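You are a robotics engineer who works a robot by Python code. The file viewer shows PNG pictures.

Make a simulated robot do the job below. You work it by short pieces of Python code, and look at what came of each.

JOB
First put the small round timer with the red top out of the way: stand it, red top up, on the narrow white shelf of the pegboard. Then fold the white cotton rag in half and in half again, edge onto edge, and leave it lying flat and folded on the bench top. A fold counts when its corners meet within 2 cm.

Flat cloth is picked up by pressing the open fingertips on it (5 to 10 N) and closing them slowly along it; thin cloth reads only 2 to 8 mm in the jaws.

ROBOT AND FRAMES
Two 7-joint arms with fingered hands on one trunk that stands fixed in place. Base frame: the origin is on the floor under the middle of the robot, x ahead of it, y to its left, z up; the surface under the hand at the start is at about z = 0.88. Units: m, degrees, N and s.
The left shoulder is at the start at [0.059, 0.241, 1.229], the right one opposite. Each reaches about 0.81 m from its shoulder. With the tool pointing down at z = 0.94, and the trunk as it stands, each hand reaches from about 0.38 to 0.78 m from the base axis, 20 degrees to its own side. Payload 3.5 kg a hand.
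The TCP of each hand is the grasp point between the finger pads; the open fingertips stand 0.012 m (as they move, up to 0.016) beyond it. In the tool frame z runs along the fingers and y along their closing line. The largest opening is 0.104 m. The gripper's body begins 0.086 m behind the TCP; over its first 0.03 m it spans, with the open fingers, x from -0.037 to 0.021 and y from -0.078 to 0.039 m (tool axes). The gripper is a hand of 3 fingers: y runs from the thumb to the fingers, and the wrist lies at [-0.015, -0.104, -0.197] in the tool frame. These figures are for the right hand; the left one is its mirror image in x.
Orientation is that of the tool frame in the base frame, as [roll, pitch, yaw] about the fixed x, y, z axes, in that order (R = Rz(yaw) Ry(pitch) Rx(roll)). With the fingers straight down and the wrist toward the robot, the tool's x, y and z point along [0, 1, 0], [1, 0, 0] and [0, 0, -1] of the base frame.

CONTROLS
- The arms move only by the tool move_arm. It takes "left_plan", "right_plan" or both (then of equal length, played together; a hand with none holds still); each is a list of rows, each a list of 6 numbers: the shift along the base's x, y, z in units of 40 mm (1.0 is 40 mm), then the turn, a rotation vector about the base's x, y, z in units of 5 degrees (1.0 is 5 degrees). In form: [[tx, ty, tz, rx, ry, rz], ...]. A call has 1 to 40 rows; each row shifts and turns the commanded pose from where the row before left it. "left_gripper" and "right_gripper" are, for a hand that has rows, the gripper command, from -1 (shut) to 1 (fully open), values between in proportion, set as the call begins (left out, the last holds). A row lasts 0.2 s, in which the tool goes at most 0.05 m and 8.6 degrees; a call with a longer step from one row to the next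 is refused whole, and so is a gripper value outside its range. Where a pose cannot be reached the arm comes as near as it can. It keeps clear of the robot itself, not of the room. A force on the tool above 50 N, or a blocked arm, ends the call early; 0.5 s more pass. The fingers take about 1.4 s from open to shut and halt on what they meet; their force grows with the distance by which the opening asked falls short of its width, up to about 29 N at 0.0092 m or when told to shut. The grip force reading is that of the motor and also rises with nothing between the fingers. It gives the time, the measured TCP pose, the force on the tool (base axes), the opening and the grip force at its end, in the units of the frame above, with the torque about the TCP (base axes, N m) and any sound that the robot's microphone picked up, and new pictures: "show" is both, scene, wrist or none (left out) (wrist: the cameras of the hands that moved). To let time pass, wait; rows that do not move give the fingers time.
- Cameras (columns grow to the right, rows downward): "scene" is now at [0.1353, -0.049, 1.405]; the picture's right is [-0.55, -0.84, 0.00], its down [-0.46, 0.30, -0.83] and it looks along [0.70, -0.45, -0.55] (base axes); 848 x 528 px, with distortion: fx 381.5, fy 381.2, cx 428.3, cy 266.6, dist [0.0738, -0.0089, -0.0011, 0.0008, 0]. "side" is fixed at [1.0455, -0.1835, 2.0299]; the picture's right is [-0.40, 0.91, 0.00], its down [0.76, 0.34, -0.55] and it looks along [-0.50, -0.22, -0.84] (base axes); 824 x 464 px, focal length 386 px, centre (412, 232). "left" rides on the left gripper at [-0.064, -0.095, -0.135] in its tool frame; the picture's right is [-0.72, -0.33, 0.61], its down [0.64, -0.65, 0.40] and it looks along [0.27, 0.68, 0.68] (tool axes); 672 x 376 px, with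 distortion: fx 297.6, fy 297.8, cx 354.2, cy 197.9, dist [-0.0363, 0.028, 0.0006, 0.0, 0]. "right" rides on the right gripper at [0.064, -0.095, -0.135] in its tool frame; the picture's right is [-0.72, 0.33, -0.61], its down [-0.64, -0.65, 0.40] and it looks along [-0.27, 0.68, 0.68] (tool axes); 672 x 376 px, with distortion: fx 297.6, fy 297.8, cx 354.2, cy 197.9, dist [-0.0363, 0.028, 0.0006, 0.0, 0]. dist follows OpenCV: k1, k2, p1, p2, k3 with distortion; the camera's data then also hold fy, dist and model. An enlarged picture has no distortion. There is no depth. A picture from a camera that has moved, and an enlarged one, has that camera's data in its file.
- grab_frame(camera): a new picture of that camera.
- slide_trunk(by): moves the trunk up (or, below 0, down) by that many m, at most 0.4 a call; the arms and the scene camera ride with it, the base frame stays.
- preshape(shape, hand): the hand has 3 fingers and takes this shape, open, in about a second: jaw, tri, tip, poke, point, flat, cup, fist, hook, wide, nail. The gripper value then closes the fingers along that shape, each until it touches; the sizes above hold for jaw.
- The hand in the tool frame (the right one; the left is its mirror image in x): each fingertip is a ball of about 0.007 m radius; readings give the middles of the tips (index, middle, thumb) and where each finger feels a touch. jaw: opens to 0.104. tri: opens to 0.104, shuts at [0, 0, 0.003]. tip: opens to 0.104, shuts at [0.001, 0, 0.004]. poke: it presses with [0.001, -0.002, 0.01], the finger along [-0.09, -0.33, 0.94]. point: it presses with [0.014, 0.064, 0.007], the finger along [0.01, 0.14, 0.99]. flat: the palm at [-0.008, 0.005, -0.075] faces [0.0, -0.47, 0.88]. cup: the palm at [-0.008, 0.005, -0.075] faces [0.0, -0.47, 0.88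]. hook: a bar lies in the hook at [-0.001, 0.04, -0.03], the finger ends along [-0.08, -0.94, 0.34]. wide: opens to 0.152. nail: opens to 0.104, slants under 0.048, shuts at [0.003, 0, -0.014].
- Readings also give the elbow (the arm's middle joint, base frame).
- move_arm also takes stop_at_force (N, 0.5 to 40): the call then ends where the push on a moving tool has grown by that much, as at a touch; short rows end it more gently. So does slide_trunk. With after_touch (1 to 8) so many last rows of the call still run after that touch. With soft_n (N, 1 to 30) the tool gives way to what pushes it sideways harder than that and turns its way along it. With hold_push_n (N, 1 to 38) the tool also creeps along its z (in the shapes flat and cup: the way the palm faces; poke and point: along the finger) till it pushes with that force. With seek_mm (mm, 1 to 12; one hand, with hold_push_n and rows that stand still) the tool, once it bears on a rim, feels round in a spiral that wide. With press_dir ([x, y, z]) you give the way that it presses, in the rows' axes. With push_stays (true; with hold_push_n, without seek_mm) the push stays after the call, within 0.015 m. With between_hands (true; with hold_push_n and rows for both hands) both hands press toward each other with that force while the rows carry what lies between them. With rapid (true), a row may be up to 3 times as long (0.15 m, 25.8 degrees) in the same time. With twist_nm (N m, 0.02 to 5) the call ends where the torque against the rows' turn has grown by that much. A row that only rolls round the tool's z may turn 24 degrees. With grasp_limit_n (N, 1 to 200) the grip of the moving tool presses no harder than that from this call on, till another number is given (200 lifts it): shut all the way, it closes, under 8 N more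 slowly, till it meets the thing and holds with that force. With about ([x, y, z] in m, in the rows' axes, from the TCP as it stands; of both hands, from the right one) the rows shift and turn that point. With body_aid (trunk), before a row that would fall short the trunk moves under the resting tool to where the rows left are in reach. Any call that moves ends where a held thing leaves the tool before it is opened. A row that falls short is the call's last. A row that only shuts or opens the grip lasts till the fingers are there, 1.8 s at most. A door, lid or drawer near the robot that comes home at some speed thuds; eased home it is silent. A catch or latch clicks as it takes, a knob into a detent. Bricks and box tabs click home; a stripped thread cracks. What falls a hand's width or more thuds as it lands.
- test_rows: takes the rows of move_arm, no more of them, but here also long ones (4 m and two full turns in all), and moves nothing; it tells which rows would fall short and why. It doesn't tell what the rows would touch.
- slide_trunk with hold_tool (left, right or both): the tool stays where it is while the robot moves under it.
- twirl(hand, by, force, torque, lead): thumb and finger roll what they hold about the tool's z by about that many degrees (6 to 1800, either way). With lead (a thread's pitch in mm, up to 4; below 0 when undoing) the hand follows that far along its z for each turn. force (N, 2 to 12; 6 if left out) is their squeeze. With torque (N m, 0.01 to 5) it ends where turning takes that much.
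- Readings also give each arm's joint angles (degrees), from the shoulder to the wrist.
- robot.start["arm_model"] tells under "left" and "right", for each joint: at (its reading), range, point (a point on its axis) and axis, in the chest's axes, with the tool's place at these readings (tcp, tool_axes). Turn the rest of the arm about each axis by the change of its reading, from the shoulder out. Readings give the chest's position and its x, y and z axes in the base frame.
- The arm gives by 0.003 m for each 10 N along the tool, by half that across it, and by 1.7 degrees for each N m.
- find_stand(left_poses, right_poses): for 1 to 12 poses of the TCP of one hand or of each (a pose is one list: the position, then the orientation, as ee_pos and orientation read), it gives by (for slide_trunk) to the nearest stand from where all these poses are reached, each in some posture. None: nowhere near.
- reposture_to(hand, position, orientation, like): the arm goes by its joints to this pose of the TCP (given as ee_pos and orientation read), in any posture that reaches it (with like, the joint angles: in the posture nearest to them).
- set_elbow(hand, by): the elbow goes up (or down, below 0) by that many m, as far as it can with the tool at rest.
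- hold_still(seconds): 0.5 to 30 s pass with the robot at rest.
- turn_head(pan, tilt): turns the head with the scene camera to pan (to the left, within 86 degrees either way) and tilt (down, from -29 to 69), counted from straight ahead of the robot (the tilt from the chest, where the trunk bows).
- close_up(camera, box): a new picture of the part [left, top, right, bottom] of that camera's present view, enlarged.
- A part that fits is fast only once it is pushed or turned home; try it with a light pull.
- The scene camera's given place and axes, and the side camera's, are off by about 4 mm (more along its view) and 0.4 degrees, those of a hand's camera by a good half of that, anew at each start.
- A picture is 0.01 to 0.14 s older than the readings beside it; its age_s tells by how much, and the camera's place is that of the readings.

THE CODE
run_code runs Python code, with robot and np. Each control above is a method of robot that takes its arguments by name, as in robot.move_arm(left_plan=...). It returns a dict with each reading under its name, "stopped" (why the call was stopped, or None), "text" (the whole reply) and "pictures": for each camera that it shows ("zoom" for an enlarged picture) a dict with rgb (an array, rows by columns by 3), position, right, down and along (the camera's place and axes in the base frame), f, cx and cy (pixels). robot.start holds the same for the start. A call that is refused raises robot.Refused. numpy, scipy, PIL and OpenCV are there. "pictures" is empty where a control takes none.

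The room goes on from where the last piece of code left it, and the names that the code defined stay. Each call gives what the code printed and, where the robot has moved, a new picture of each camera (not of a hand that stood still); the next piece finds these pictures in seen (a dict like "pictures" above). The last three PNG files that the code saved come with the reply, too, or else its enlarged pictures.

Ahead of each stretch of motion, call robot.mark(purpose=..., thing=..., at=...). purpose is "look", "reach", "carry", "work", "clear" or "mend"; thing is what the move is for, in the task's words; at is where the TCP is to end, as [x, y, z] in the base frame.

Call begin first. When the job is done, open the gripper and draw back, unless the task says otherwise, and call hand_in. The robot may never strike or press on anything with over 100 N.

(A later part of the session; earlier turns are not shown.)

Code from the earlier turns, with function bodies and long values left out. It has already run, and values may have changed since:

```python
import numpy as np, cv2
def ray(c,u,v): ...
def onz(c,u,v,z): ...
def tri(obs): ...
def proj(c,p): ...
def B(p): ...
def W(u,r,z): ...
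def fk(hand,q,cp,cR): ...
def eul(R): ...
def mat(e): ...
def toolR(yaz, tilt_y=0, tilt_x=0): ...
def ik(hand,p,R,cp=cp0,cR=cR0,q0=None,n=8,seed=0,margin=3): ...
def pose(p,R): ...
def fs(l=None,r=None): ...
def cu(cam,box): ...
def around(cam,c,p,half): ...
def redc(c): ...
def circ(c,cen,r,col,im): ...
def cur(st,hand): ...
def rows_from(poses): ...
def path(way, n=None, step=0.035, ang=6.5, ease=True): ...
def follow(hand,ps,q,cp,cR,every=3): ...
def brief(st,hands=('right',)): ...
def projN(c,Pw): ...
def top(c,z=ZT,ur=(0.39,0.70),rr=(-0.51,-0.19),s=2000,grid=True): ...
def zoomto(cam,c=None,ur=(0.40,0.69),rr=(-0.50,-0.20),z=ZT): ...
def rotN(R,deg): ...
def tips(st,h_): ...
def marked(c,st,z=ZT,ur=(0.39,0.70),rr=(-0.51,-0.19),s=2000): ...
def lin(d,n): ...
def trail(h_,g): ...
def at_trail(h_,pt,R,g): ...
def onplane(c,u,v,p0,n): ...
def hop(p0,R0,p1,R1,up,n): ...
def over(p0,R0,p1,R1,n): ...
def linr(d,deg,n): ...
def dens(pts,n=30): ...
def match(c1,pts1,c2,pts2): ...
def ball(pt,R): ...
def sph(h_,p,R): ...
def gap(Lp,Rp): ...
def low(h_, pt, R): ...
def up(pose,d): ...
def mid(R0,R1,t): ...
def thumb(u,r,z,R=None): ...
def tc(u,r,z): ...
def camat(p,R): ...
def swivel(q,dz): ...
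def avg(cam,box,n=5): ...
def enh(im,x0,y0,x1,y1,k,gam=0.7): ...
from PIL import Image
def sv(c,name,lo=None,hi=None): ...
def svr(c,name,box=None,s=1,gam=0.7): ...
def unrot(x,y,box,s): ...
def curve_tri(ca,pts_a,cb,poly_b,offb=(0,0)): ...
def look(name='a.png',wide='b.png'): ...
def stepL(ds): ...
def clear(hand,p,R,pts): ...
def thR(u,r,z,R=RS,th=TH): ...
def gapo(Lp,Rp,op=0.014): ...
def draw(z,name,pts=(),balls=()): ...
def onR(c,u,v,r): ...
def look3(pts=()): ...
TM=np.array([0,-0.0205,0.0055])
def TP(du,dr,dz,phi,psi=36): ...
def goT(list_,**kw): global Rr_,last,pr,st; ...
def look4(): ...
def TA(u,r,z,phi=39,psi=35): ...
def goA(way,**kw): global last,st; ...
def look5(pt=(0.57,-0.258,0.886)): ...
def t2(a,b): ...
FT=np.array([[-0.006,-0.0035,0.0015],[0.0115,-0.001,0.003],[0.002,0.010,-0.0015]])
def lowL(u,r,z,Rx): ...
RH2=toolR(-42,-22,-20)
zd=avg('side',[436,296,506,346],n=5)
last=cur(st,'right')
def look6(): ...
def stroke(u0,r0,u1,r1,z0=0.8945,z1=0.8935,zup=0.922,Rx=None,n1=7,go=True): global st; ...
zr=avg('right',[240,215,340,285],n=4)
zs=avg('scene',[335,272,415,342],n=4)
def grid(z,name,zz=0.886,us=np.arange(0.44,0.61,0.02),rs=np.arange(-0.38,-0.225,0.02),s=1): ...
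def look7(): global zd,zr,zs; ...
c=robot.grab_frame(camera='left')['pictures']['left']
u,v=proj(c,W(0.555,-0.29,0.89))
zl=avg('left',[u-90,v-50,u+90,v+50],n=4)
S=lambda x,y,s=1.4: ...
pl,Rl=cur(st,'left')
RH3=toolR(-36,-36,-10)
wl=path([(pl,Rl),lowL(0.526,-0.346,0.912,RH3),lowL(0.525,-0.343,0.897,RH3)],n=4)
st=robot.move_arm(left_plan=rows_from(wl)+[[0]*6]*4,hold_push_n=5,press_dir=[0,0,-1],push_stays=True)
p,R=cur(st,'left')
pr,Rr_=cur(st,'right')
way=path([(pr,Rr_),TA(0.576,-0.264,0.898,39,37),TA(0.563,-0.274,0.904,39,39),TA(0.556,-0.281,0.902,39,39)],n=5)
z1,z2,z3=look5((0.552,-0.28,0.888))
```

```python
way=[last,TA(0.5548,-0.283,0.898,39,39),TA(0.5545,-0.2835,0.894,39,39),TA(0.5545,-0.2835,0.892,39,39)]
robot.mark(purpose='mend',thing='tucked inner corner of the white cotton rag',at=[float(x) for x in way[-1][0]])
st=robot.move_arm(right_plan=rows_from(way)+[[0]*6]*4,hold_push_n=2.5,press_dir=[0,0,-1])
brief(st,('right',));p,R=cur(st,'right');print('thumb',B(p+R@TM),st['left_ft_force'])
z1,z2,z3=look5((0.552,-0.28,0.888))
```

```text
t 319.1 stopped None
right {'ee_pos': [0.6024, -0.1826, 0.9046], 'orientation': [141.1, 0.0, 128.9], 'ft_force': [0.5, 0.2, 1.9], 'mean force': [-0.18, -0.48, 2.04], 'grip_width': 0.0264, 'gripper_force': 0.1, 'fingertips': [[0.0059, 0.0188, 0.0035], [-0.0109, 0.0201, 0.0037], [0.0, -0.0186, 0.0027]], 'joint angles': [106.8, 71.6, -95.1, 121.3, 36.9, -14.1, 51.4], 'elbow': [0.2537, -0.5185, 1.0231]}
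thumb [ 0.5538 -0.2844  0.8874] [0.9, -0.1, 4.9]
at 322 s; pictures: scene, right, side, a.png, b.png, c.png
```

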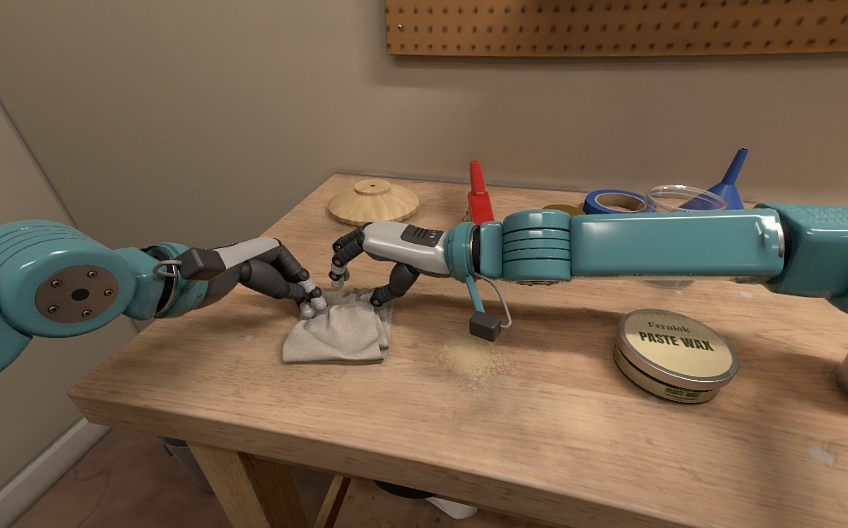

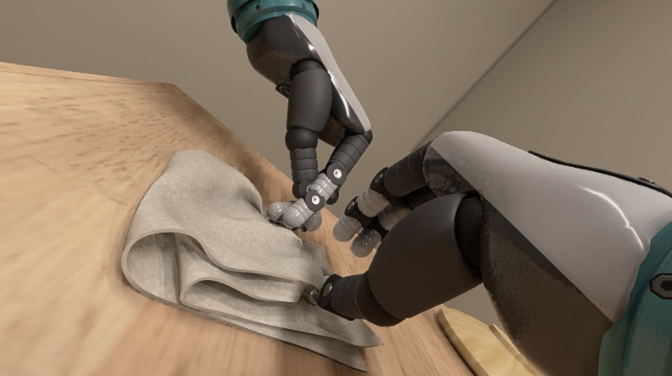

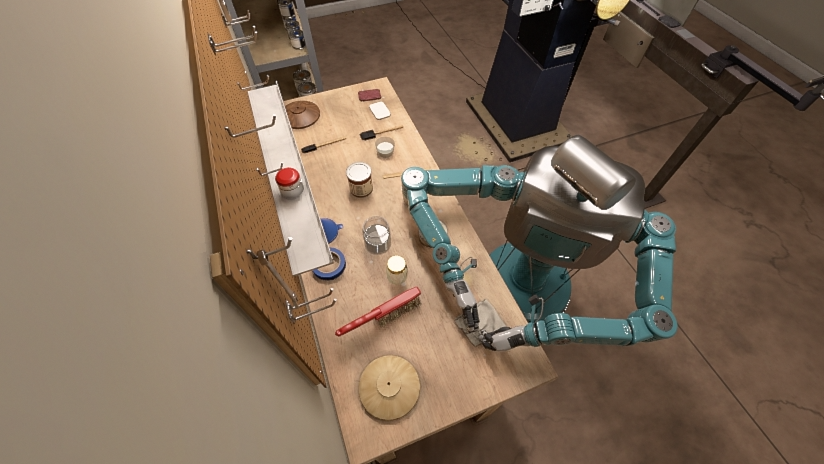

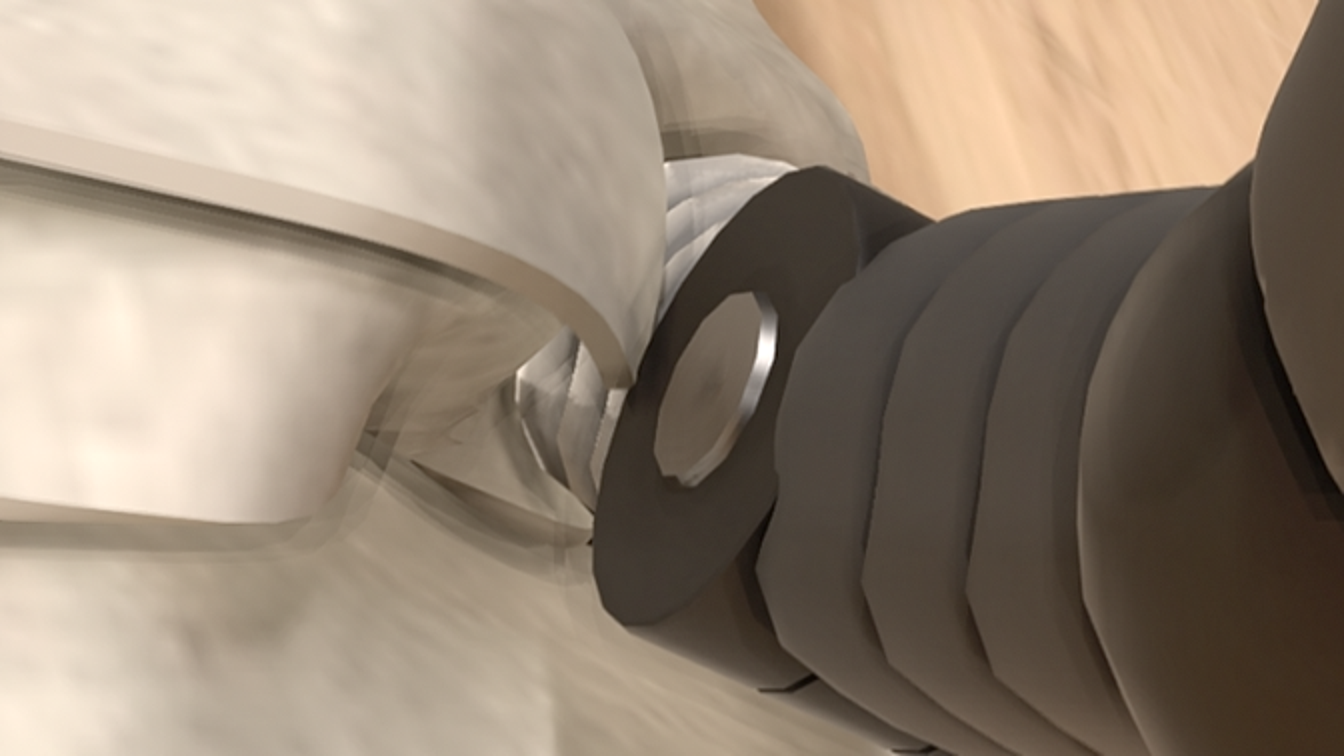

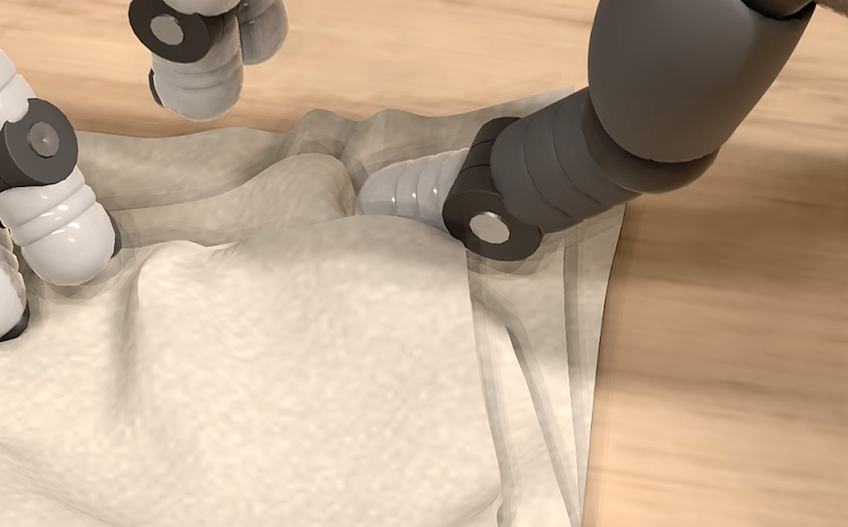

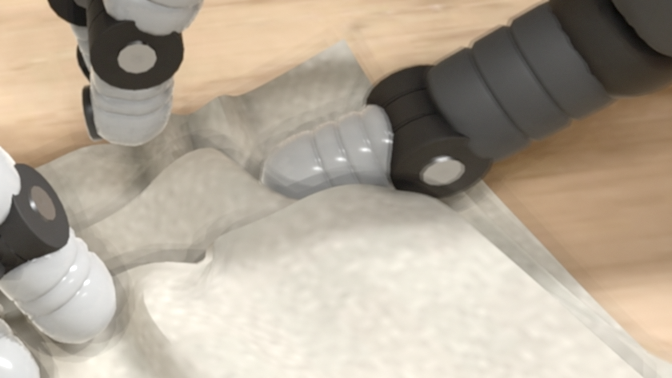

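```python
def dragR(du,dr,n,f=2.8,thing='tucked inner corner of the white cotton rag'):
    global st
    p,R=cur(st,'right')
    robot.mark(purpose='mend',thing=thing,at=[float(x) for x in p+W(du,dr,0)])
    st=robot.move_arm(right_plan=stepL([(du/n,dr/n,0)]*n),hold_push_n=f,press_dir=[0,0,-1])
    brief(st,('right',));p,R=cur(st,'right');print('thumb',B(p+R@TM),st['left_ft_force']);return B(p+R@TM)
t_=dragR(0.009,0.017,5)
z1,z2,z3=look5((t_[0]-0.004,t_[1],0.888))
```

```text
t 323.4 stopped None
right {'ee_pos': [0.5966, -0.2018, 0.9066], 'orientation': [141.0, -0.1, 129.0], 'ft_force': [-0.3, 1.4, 2.9], 'grip_width': 0.0271, 'gripper_force': 0.1, 'fingertips': [[0.0059, 0.0188, 0.0035], [-0.0109, 0.0201, 0.0037], [0.0006, -0.0202, 0.0038]], 'joint angles': [111.5, 74.7, -100.3, 121.4, 43.0, -10.8, 45.7], 'elbow': [0.2389, -0.5233, 1.0269]}
thumb [ 0.5632 -0.2668  0.8894] [0.6, -1.4, 5.1]
at 326 s; pictures: scene, right, side, a.png, b.png, c.png
```

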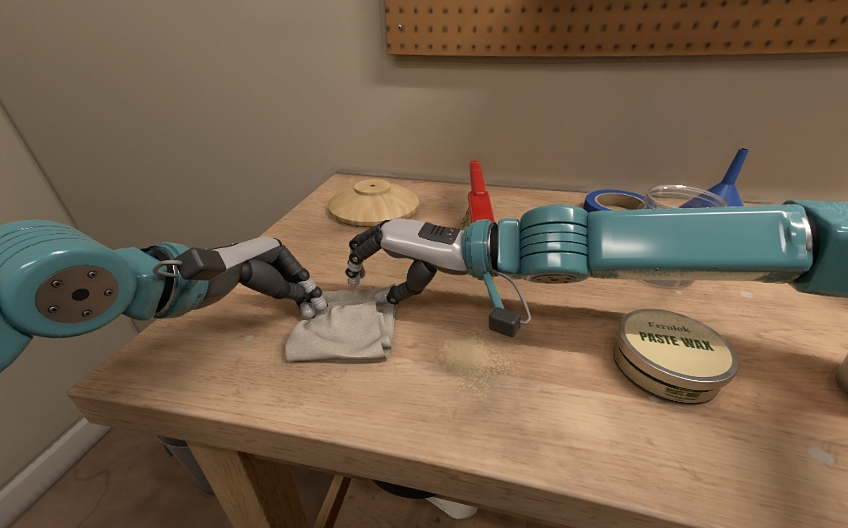

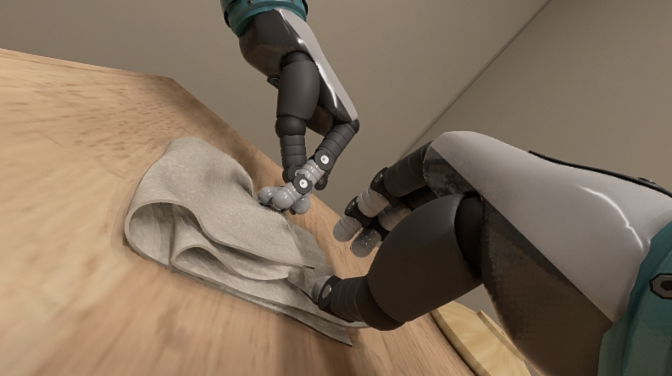

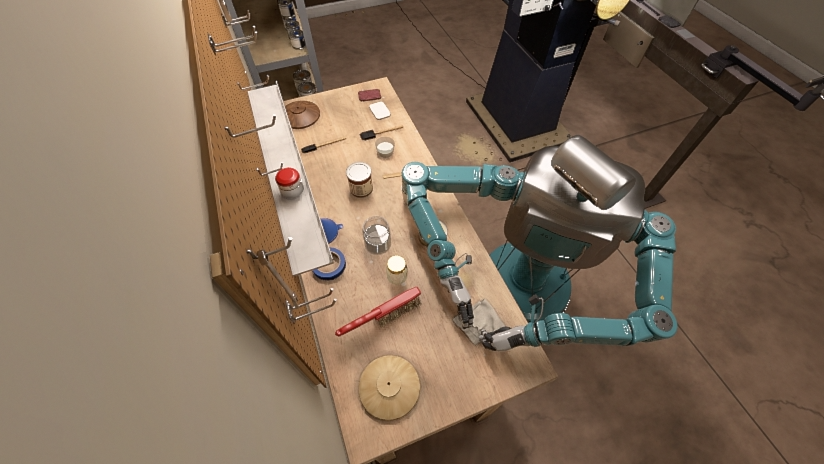

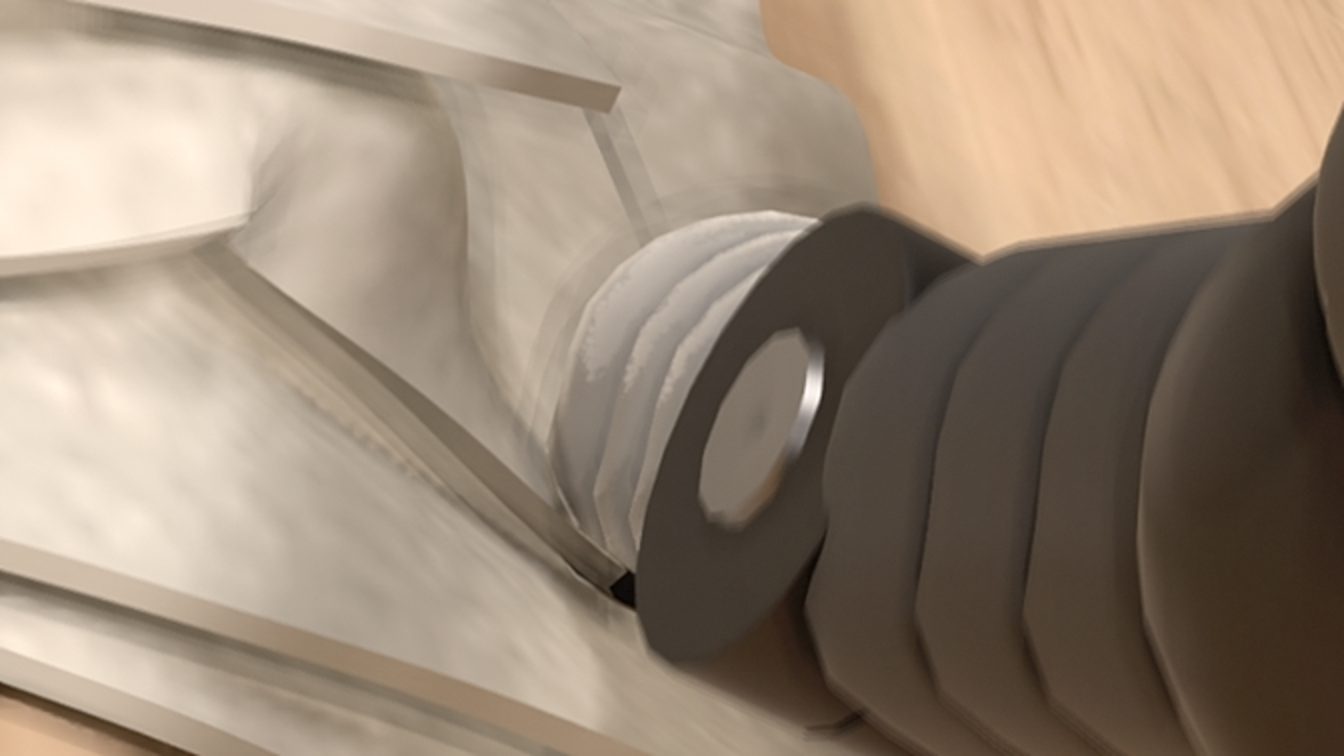

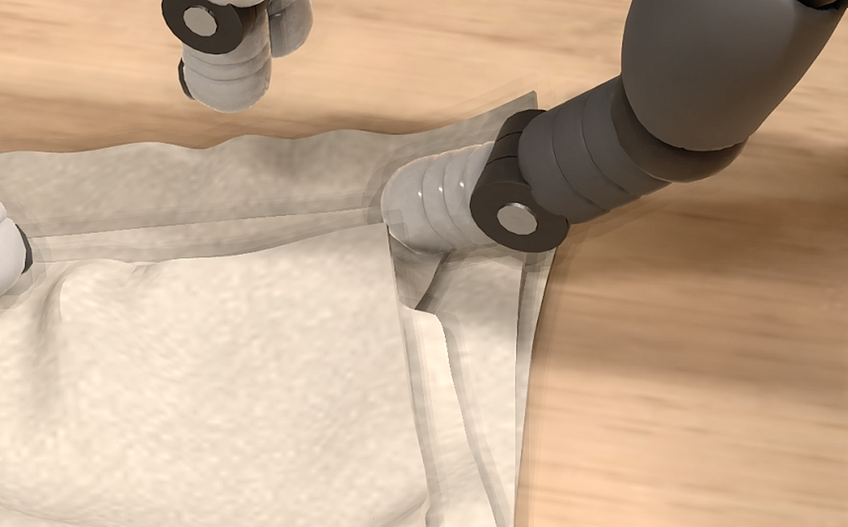

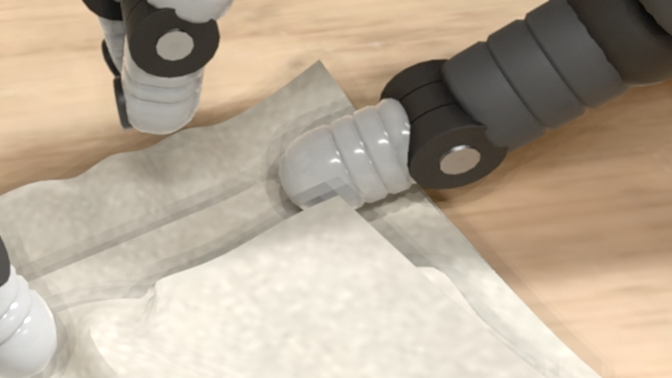

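```python
zr=avg('right',[110,150,380,350],n=2);grid(zr,'a.png',us=[0.5],rs=[-0.2],s=1.6)
c=robot.grab_frame(camera='right')['pictures']['right']
for k,x in dict(outer=(125,232),inner=(178,250),innercrest=(200,245)).items(): print(k,[B(onR(c,*x,r_))[[0,2]].round(4).tolist() for r_ in (-0.231,-0.235)])
pl,Rl=cur(st,'left')
wl=path([(pl,Rl),(pl+W(0,0.001,0.022),Rl),lowL(0.497,-0.29,0.928,mid(Rl,RH2,0.7)),lowL(0.492,-0.252,0.918,RH2)],n=9)
print([gapo(a,cur(st,'right')) for a in wl])
robot.mark(purpose='mend',thing='white cotton rag (hold it down)',at=[float(x) for x in wl[-1][0]])
st=robot.move_arm(left_plan=rows_from(wl))
brief(st,('left','right'));p,R=cur(st,'left');print([B(p+R@f) for f in FT])
zr=avg('right',[110,150,380,350],n=2);grid(zr,'b.png',us=np.arange(0.46,0.55,0.01),rs=[-0.234],s=1.6)
```

```text
outer [[0.4723, 0.8833], [0.4719, 0.8805]]
inner [[0.4888, 0.8875], [0.489, 0.8849]]
innercrest [[0.4933, 0.8935], [0.4937, 0.8912]]
[0.032, 0.029, 0.026, 0.022, 0.017, 0.017, 0.019, 0.019, 0.022, 0.02]
t 331.3 stopped None
left {'ee_pos': [0.5176, -0.1768, 0.9224], 'orientation': [160.2, 21.5, 48.1], 'ft_force': [0.1, -0.4, 0.2], 'grip_width': 0.0, 'gripper_force': 29.7, 'fingertips': [[-0.0063, -0.0035, 0.0007], [0.0099, -0.0064, -0.0011], [0.0011, 0.0152, -0.0052]], 'joint angles': [105.6, 9.4, -81.5, 103.7, 47.9, -53.9, 75.2], 'elbow': [0.4308, 0.2609, 1.0181]}
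right {'ee_pos': [0.5972, -0.2024, 0.9056], 'orientation': [141.1, 0.0, 128.9], 'ft_force': [1.0, 1.3, 2.8], 'grip_width': 0.0266, 'gripper_force': 0.2, 'fingertips': [[0.0059, 0.0188, 0.0035], [-0.0109, 0.0201, 0.0037], [-0.0004, -0.0213, 0.0029]], 'joint angles': [111.5, 74.7, -100.3, 121.3, 43.0, -10.8, 45.6], 'elbow': [0.2389, -0.5233, 1.0269]}
[array([ 0.4886, -0.2343,  0.9222]), array([ 0.4906, -0.2505,  0.9152]), array([ 0.4997, -0.2451,  0.9261])]
at 332 s; pictures: scene, left, side, a.png, b.png
```

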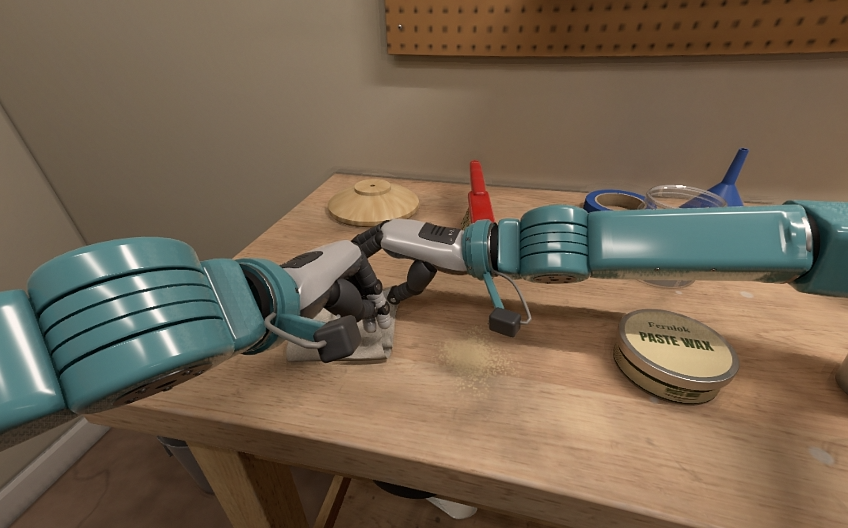

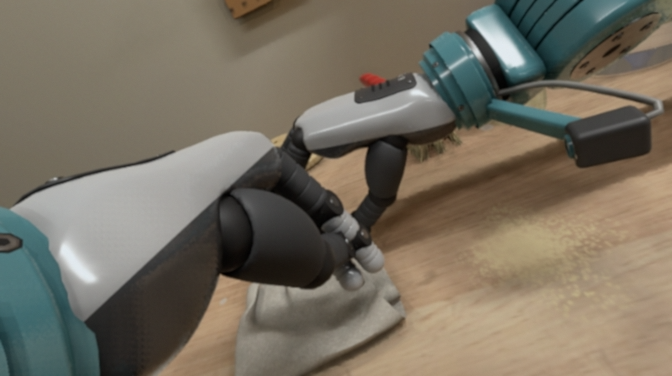

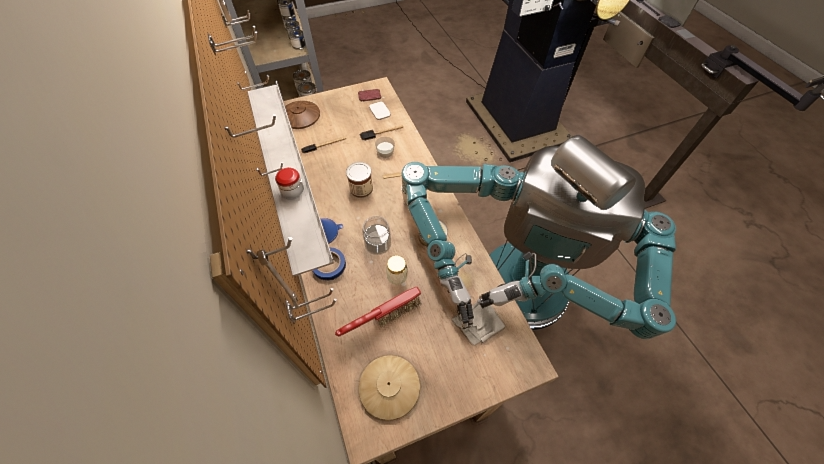

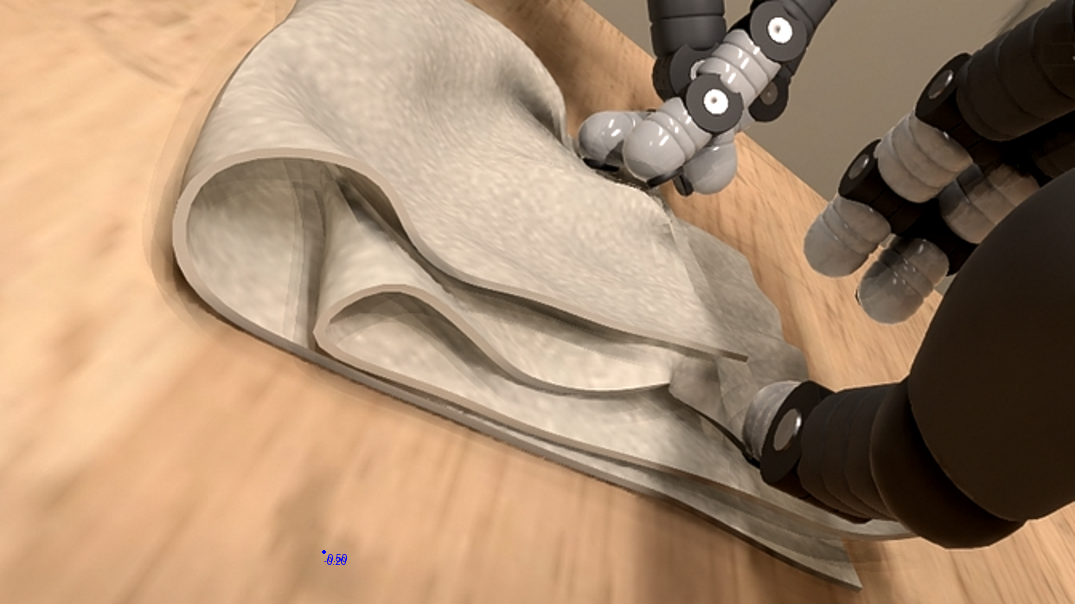

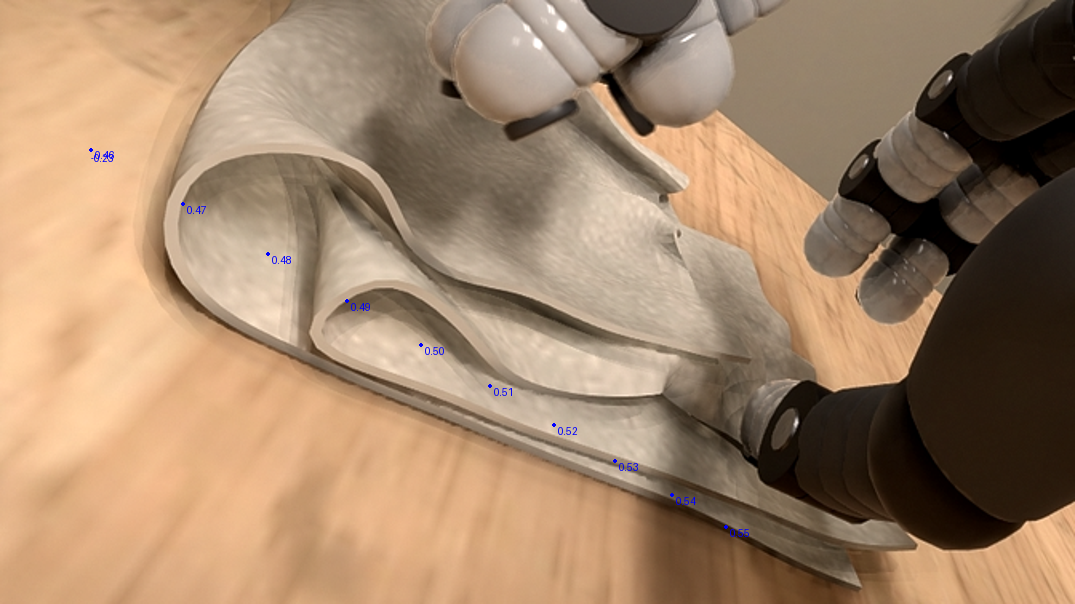

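```python
p,_=cur(st,'left')
robot.mark(purpose='mend',thing='white cotton rag (hold it down)',at=[float(x) for x in p+W(0.006,0.001,-0.026)])
st=robot.move_arm(left_plan=stepL([(0.001,0.001,-0.008),(0.002,0,-0.007),(0.003,0,-0.005),(0,0,-0.001),(0,0,0),(0,0,0),(0,0,0)]),hold_push_n=5,press_dir=[0,0,-1],push_stays=True)
brief(st,('left',));p,R=cur(st,'left');print([B(p+R@f) for f in FT])
t_=dragR(0.012,0.002,4)
z1,z2,z3=look5((t_[0]-0.004,t_[1],0.888))
zr=avg('right',[110,150,380,350],n=2);grid(zr,'c.png',us=np.arange(0.46,0.60,0.01),rs=[-0.234],s=1.6)
```

```text
t 333.4 stopped None
left {'ee_pos': [0.5214, -0.1807, 0.8964], 'orientation': [160.0, 21.6, 48.0], 'ft_force': [-0.2, -0.1, 5.1], 'mean force': [0.48, 0.32, 5.6], 'grip_width': 0.0, 'gripper_force': 29.0, 'fingertips': [[-0.0056, -0.0029, 0.0023], [0.0107, -0.0064, -0.0012], [0.0029, 0.0154, -0.0041]], 'joint angles': [102.1, 8.7, -83.0, 102.4, 43.8, -52.2, 75.3], 'elbow': [0.4319, 0.2578, 0.9971]}
[array([ 0.494 , -0.2342,  0.8962]), array([ 0.496 , -0.2504,  0.8892]), array([ 0.5051, -0.245 ,  0.9002])]
t 334.8 stopped None
right {'ee_pos': [0.6044, -0.2098, 0.9067], 'orientation': [141.1, -0.1, 129.0], 'ft_force': [-1.6, 2.1, 3.1], 'grip_width': 0.0244, 'gripper_force': 0.0, 'fingertips': [[0.0059, 0.0188, 0.0035], [-0.0109, 0.0201, 0.0037], [0.0015, -0.019, 0.003]], 'joint angles': [116.6, 74.6, -106.0, 119.2, 48.9, -8.1, 40.5], 'elbow': [0.2372, -0.5223, 1.029]}
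thumb [ 0.5744 -0.2666  0.8895] [1.0, 0.3, 5.8]
at 338 s; pictures: scene, right, left, side, a.png, b.png, c.png
```

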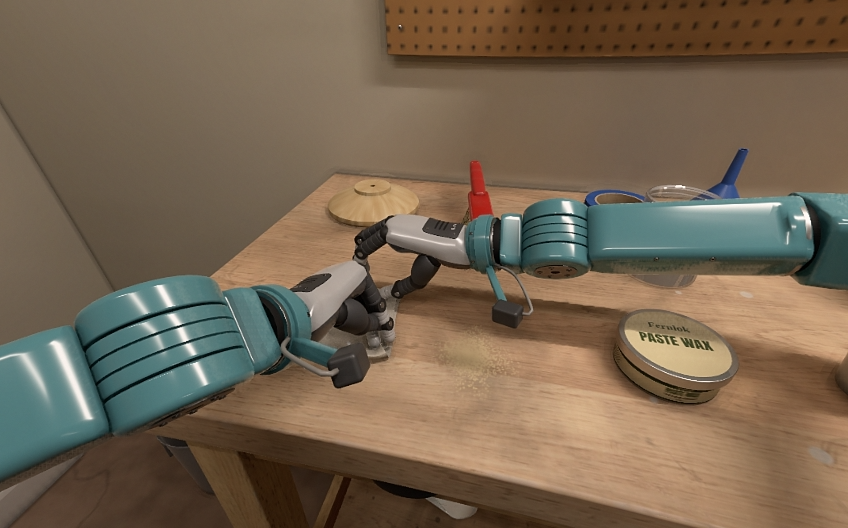

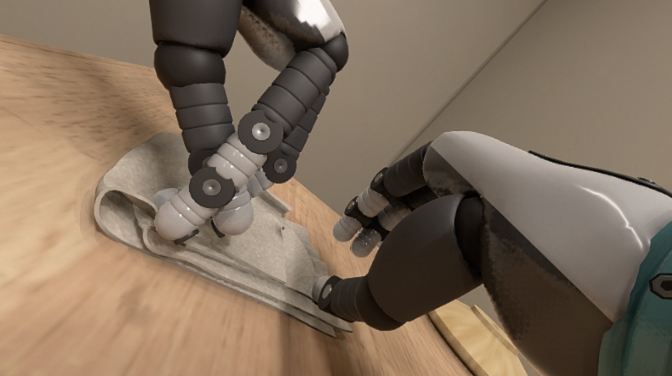

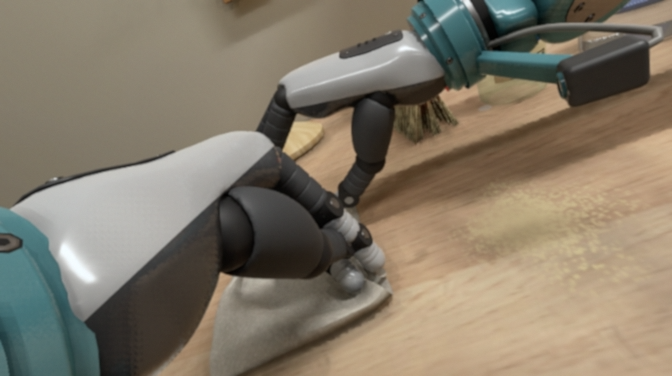

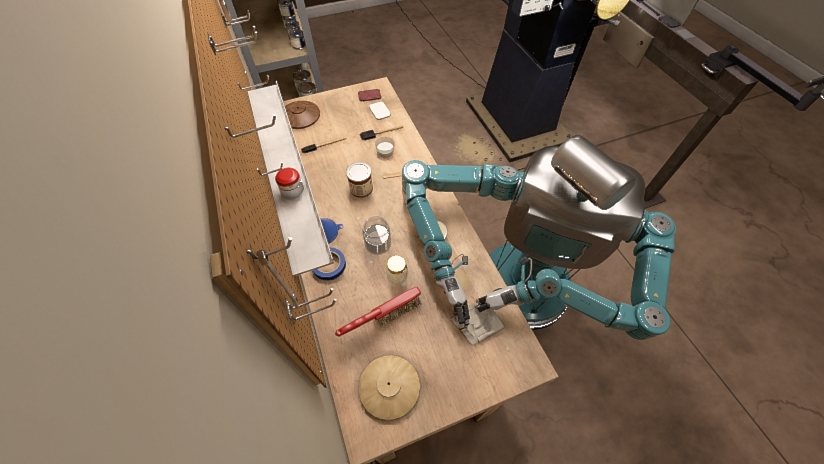

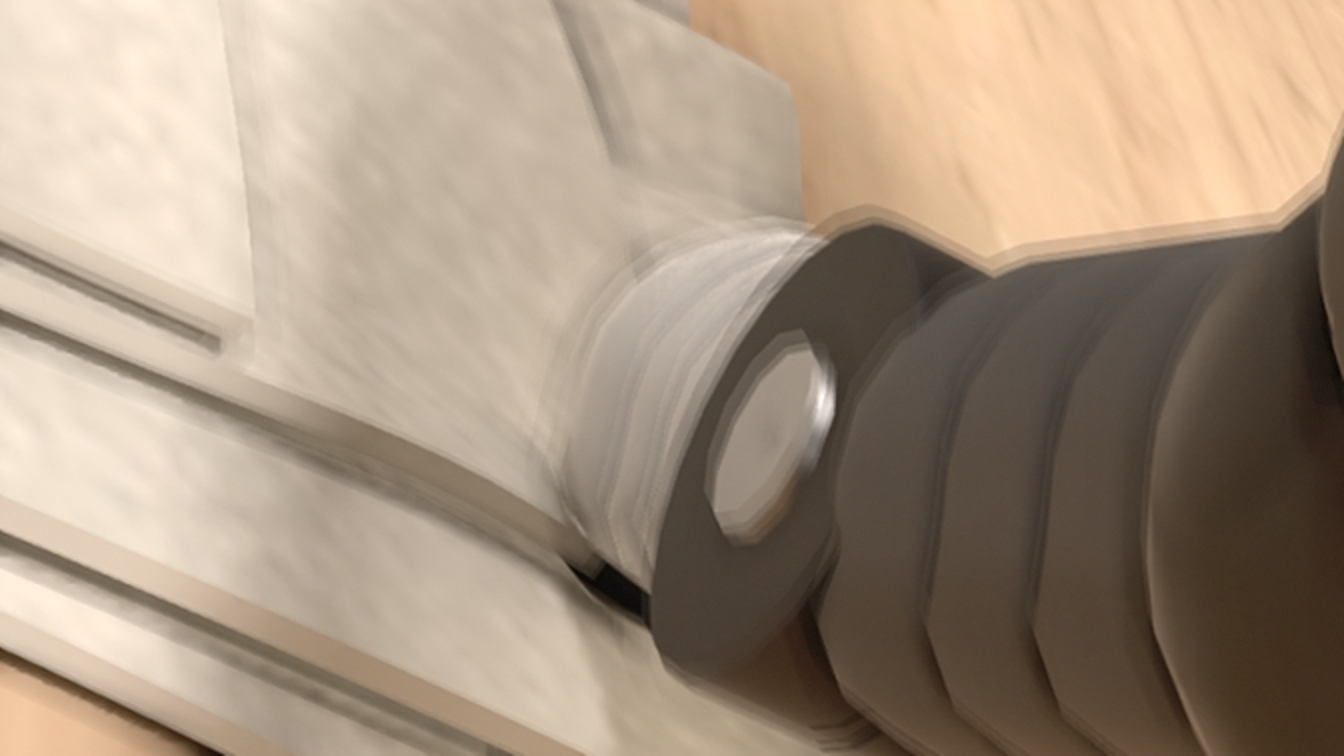

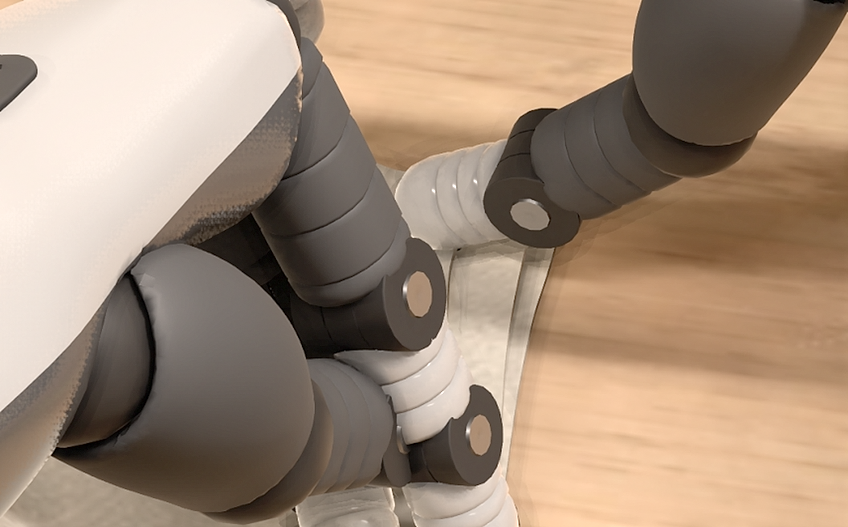

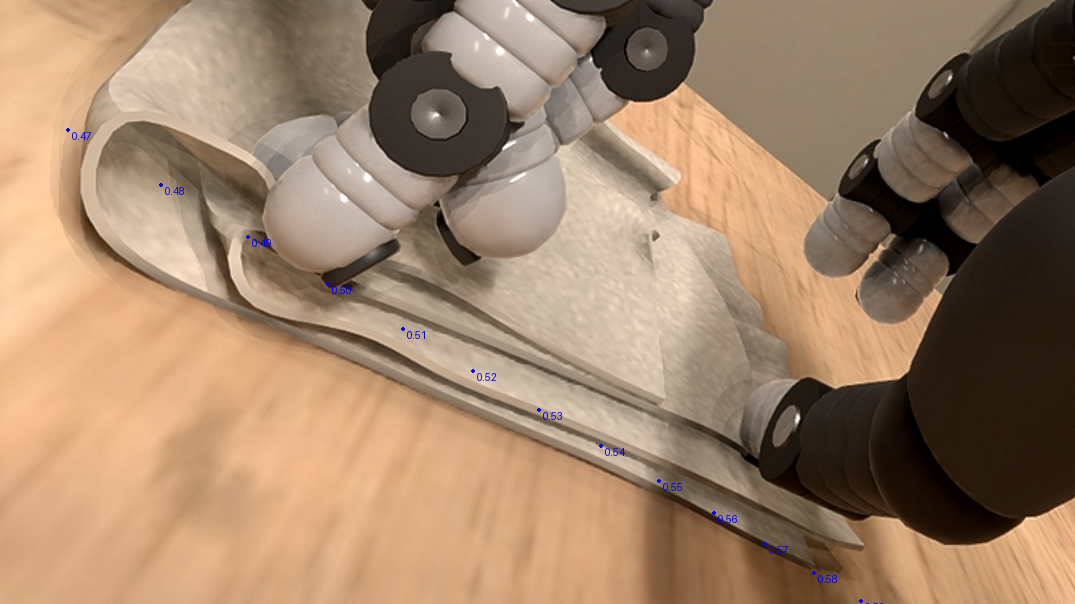

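```python
pr,Rr_=cur(st,'right')
goA(path([(pr,Rr_),TA(0.575,-0.266,0.897,39,39),TA(0.580,-0.245,0.902,39,37),TA(0.584,-0.226,0.903,39,35)],n=5))
z1,z2,z3=look5((0.575,-0.258,0.885))
zd=avg('side',[448,292,518,352],n=5);grid(zd,'c.png',s=1.4)
```

```text
t 339.5 stopped None
right {'ee_pos': [0.5845, -0.2471, 0.9192], 'orientation': [141.0, 0.3, 125.3], 'ft_force': [0.6, -0.1, 0.0], 'grip_width': 0.0249, 'gripper_force': 0.1, 'fingertips': [[0.0059, 0.0188, 0.0035], [-0.0109, 0.0201, 0.0037], [0.0001, -0.0216, 0.0026]], 'joint angles': [125.2, 82.7, -112.1, 123.7, 56.9, -10.2, 32.7], 'elbow': [0.1954, -0.5342, 1.0348]}
thumb [ 0.586  -0.2263  0.902 ] left force [0.4, -0.1, 6.8]
at 343 s; pictures: scene, right, side, a.png, b.png, c.png
```

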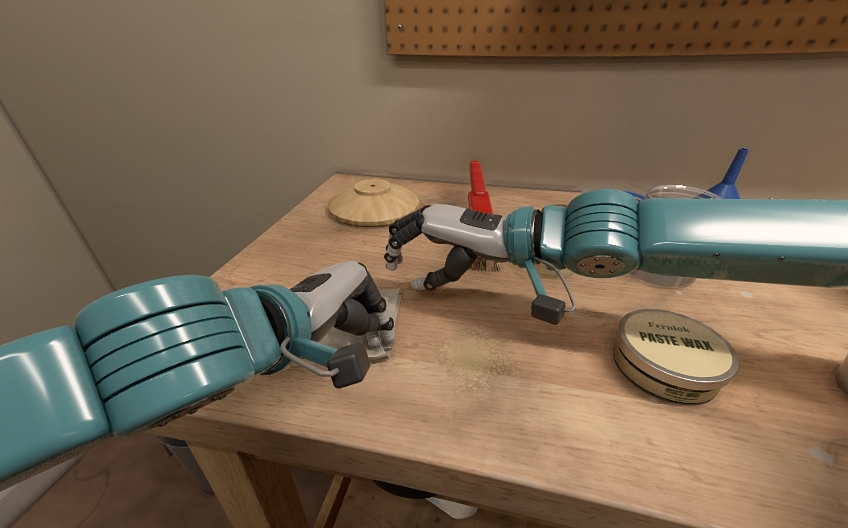

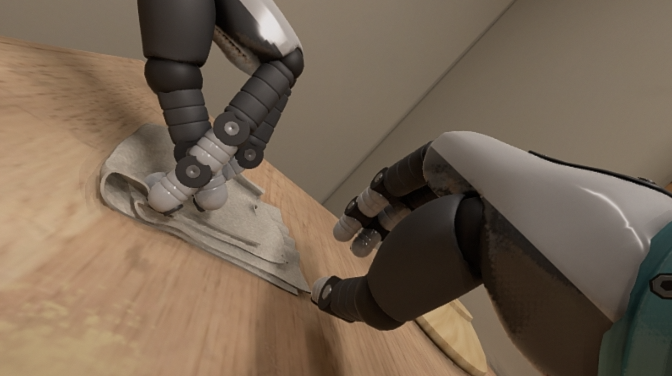

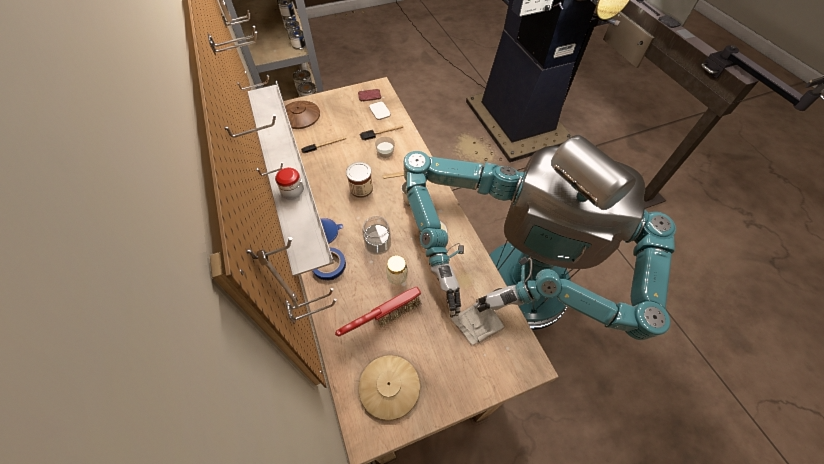

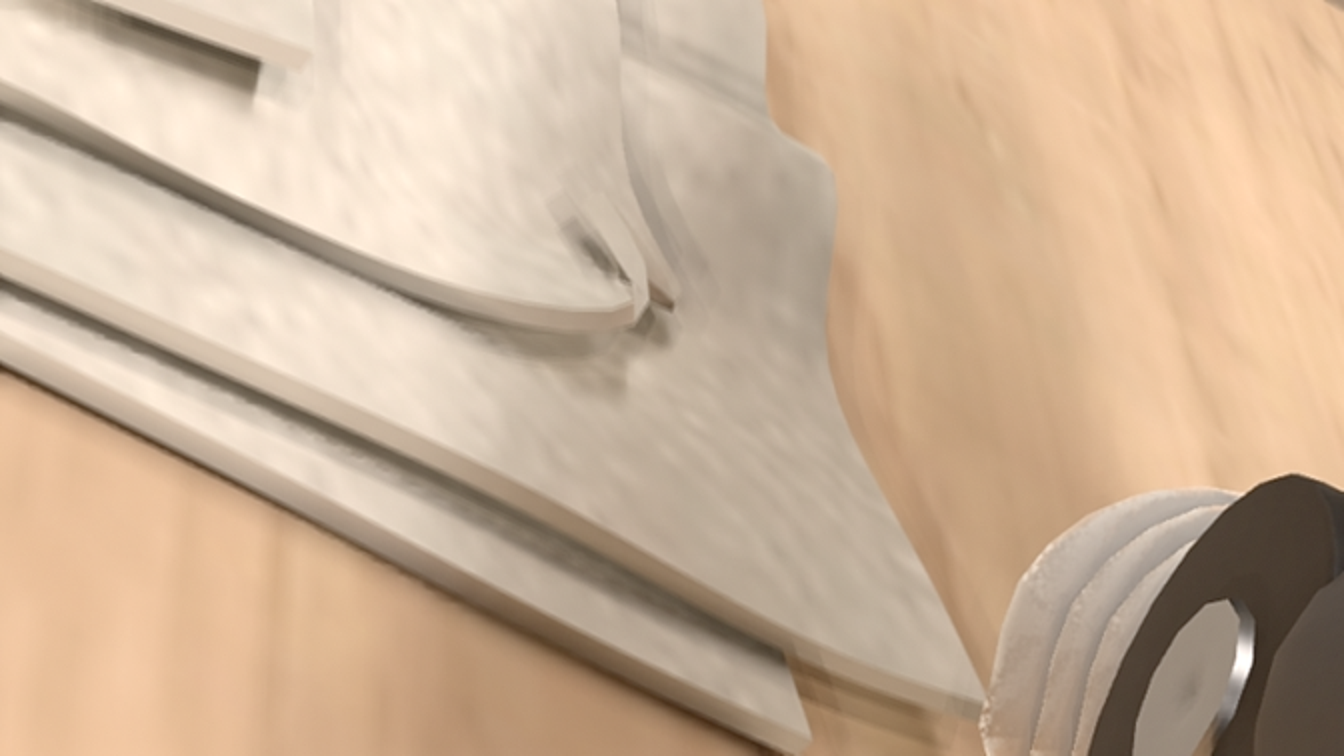

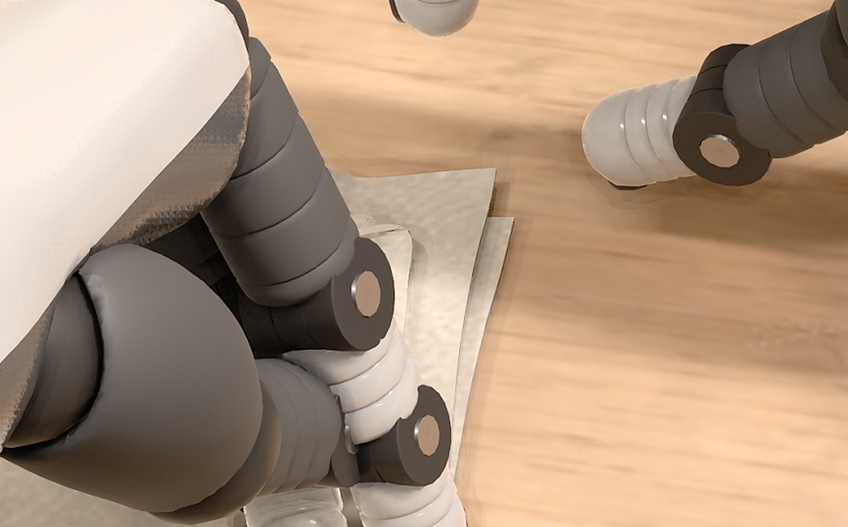

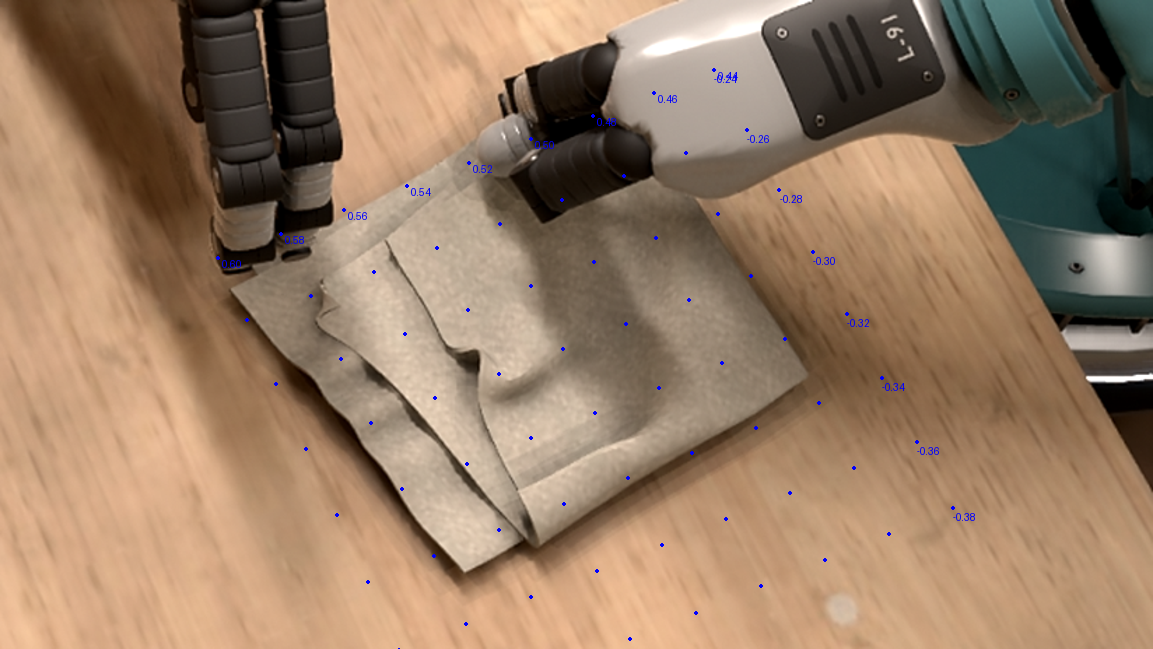

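```python
c=robot.grab_frame(camera='right')['pictures']['right'];u,v=proj(c,W(0.574,-0.266,0.887))
zt=avg('right',[u-25,v-14,u+25,v+14],n=8);a=zt['rgb'].astype(float);lo=np.percentile(a,0.5);Image.fromarray((np.clip((a-lo)/(np.percentile(a,99.8)-lo),0,1)*255).astype(np.uint8)).resize((1344,756),Image.BICUBIC).save('a.png')
c=robot.grab_frame(camera='scene')['pictures']['scene'];u,v=proj(c,W(0.574,-0.266,0.887));zs=avg('scene',[u-24,v-15,u+24,v+15],n=8);grid(zs,'b.png',us=[0.56,0.57,0.58,0.59],rs=[-0.28,-0.27,-0.26,-0.25],s=1.3)
c=robot.grab_frame(camera='side')['pictures']['side'];u,v=proj(c,W(0.574,-0.266,0.887));zd=avg('side',[u-18,v-10,u+18,v+10],n=10);grid(zd,'c.png',us=[0.56,0.57,0.58,0.59],rs=[-0.28,-0.27,-0.26,-0.25],s=1.3)
for k,obs in dict(second=[(z1,990/2,712/2),(z2,495,169)],bottom=[(z1,810/2,748/2),(z2,513,217)],third=[(z1,643/2,308/2),(z2,410,232)]).items():
    p_,e=tri(obs);print(k,B(p_),e)
print('top4',B(onz(z1,308/2,58/2,0.889)))
```

```text
second [ 0.5971 -0.2521  0.8823] [0.0008, 0.0008]
bottom [ 0.5877 -0.2462  0.8793] [0.0009, 0.0009]
third [ 0.5721 -0.2603  0.8862] [0.0004, 0.0004]
top4 [ 0.5497 -0.2566  0.889 ]
at 350 s; pictures: a.png, b.png, c.png
```

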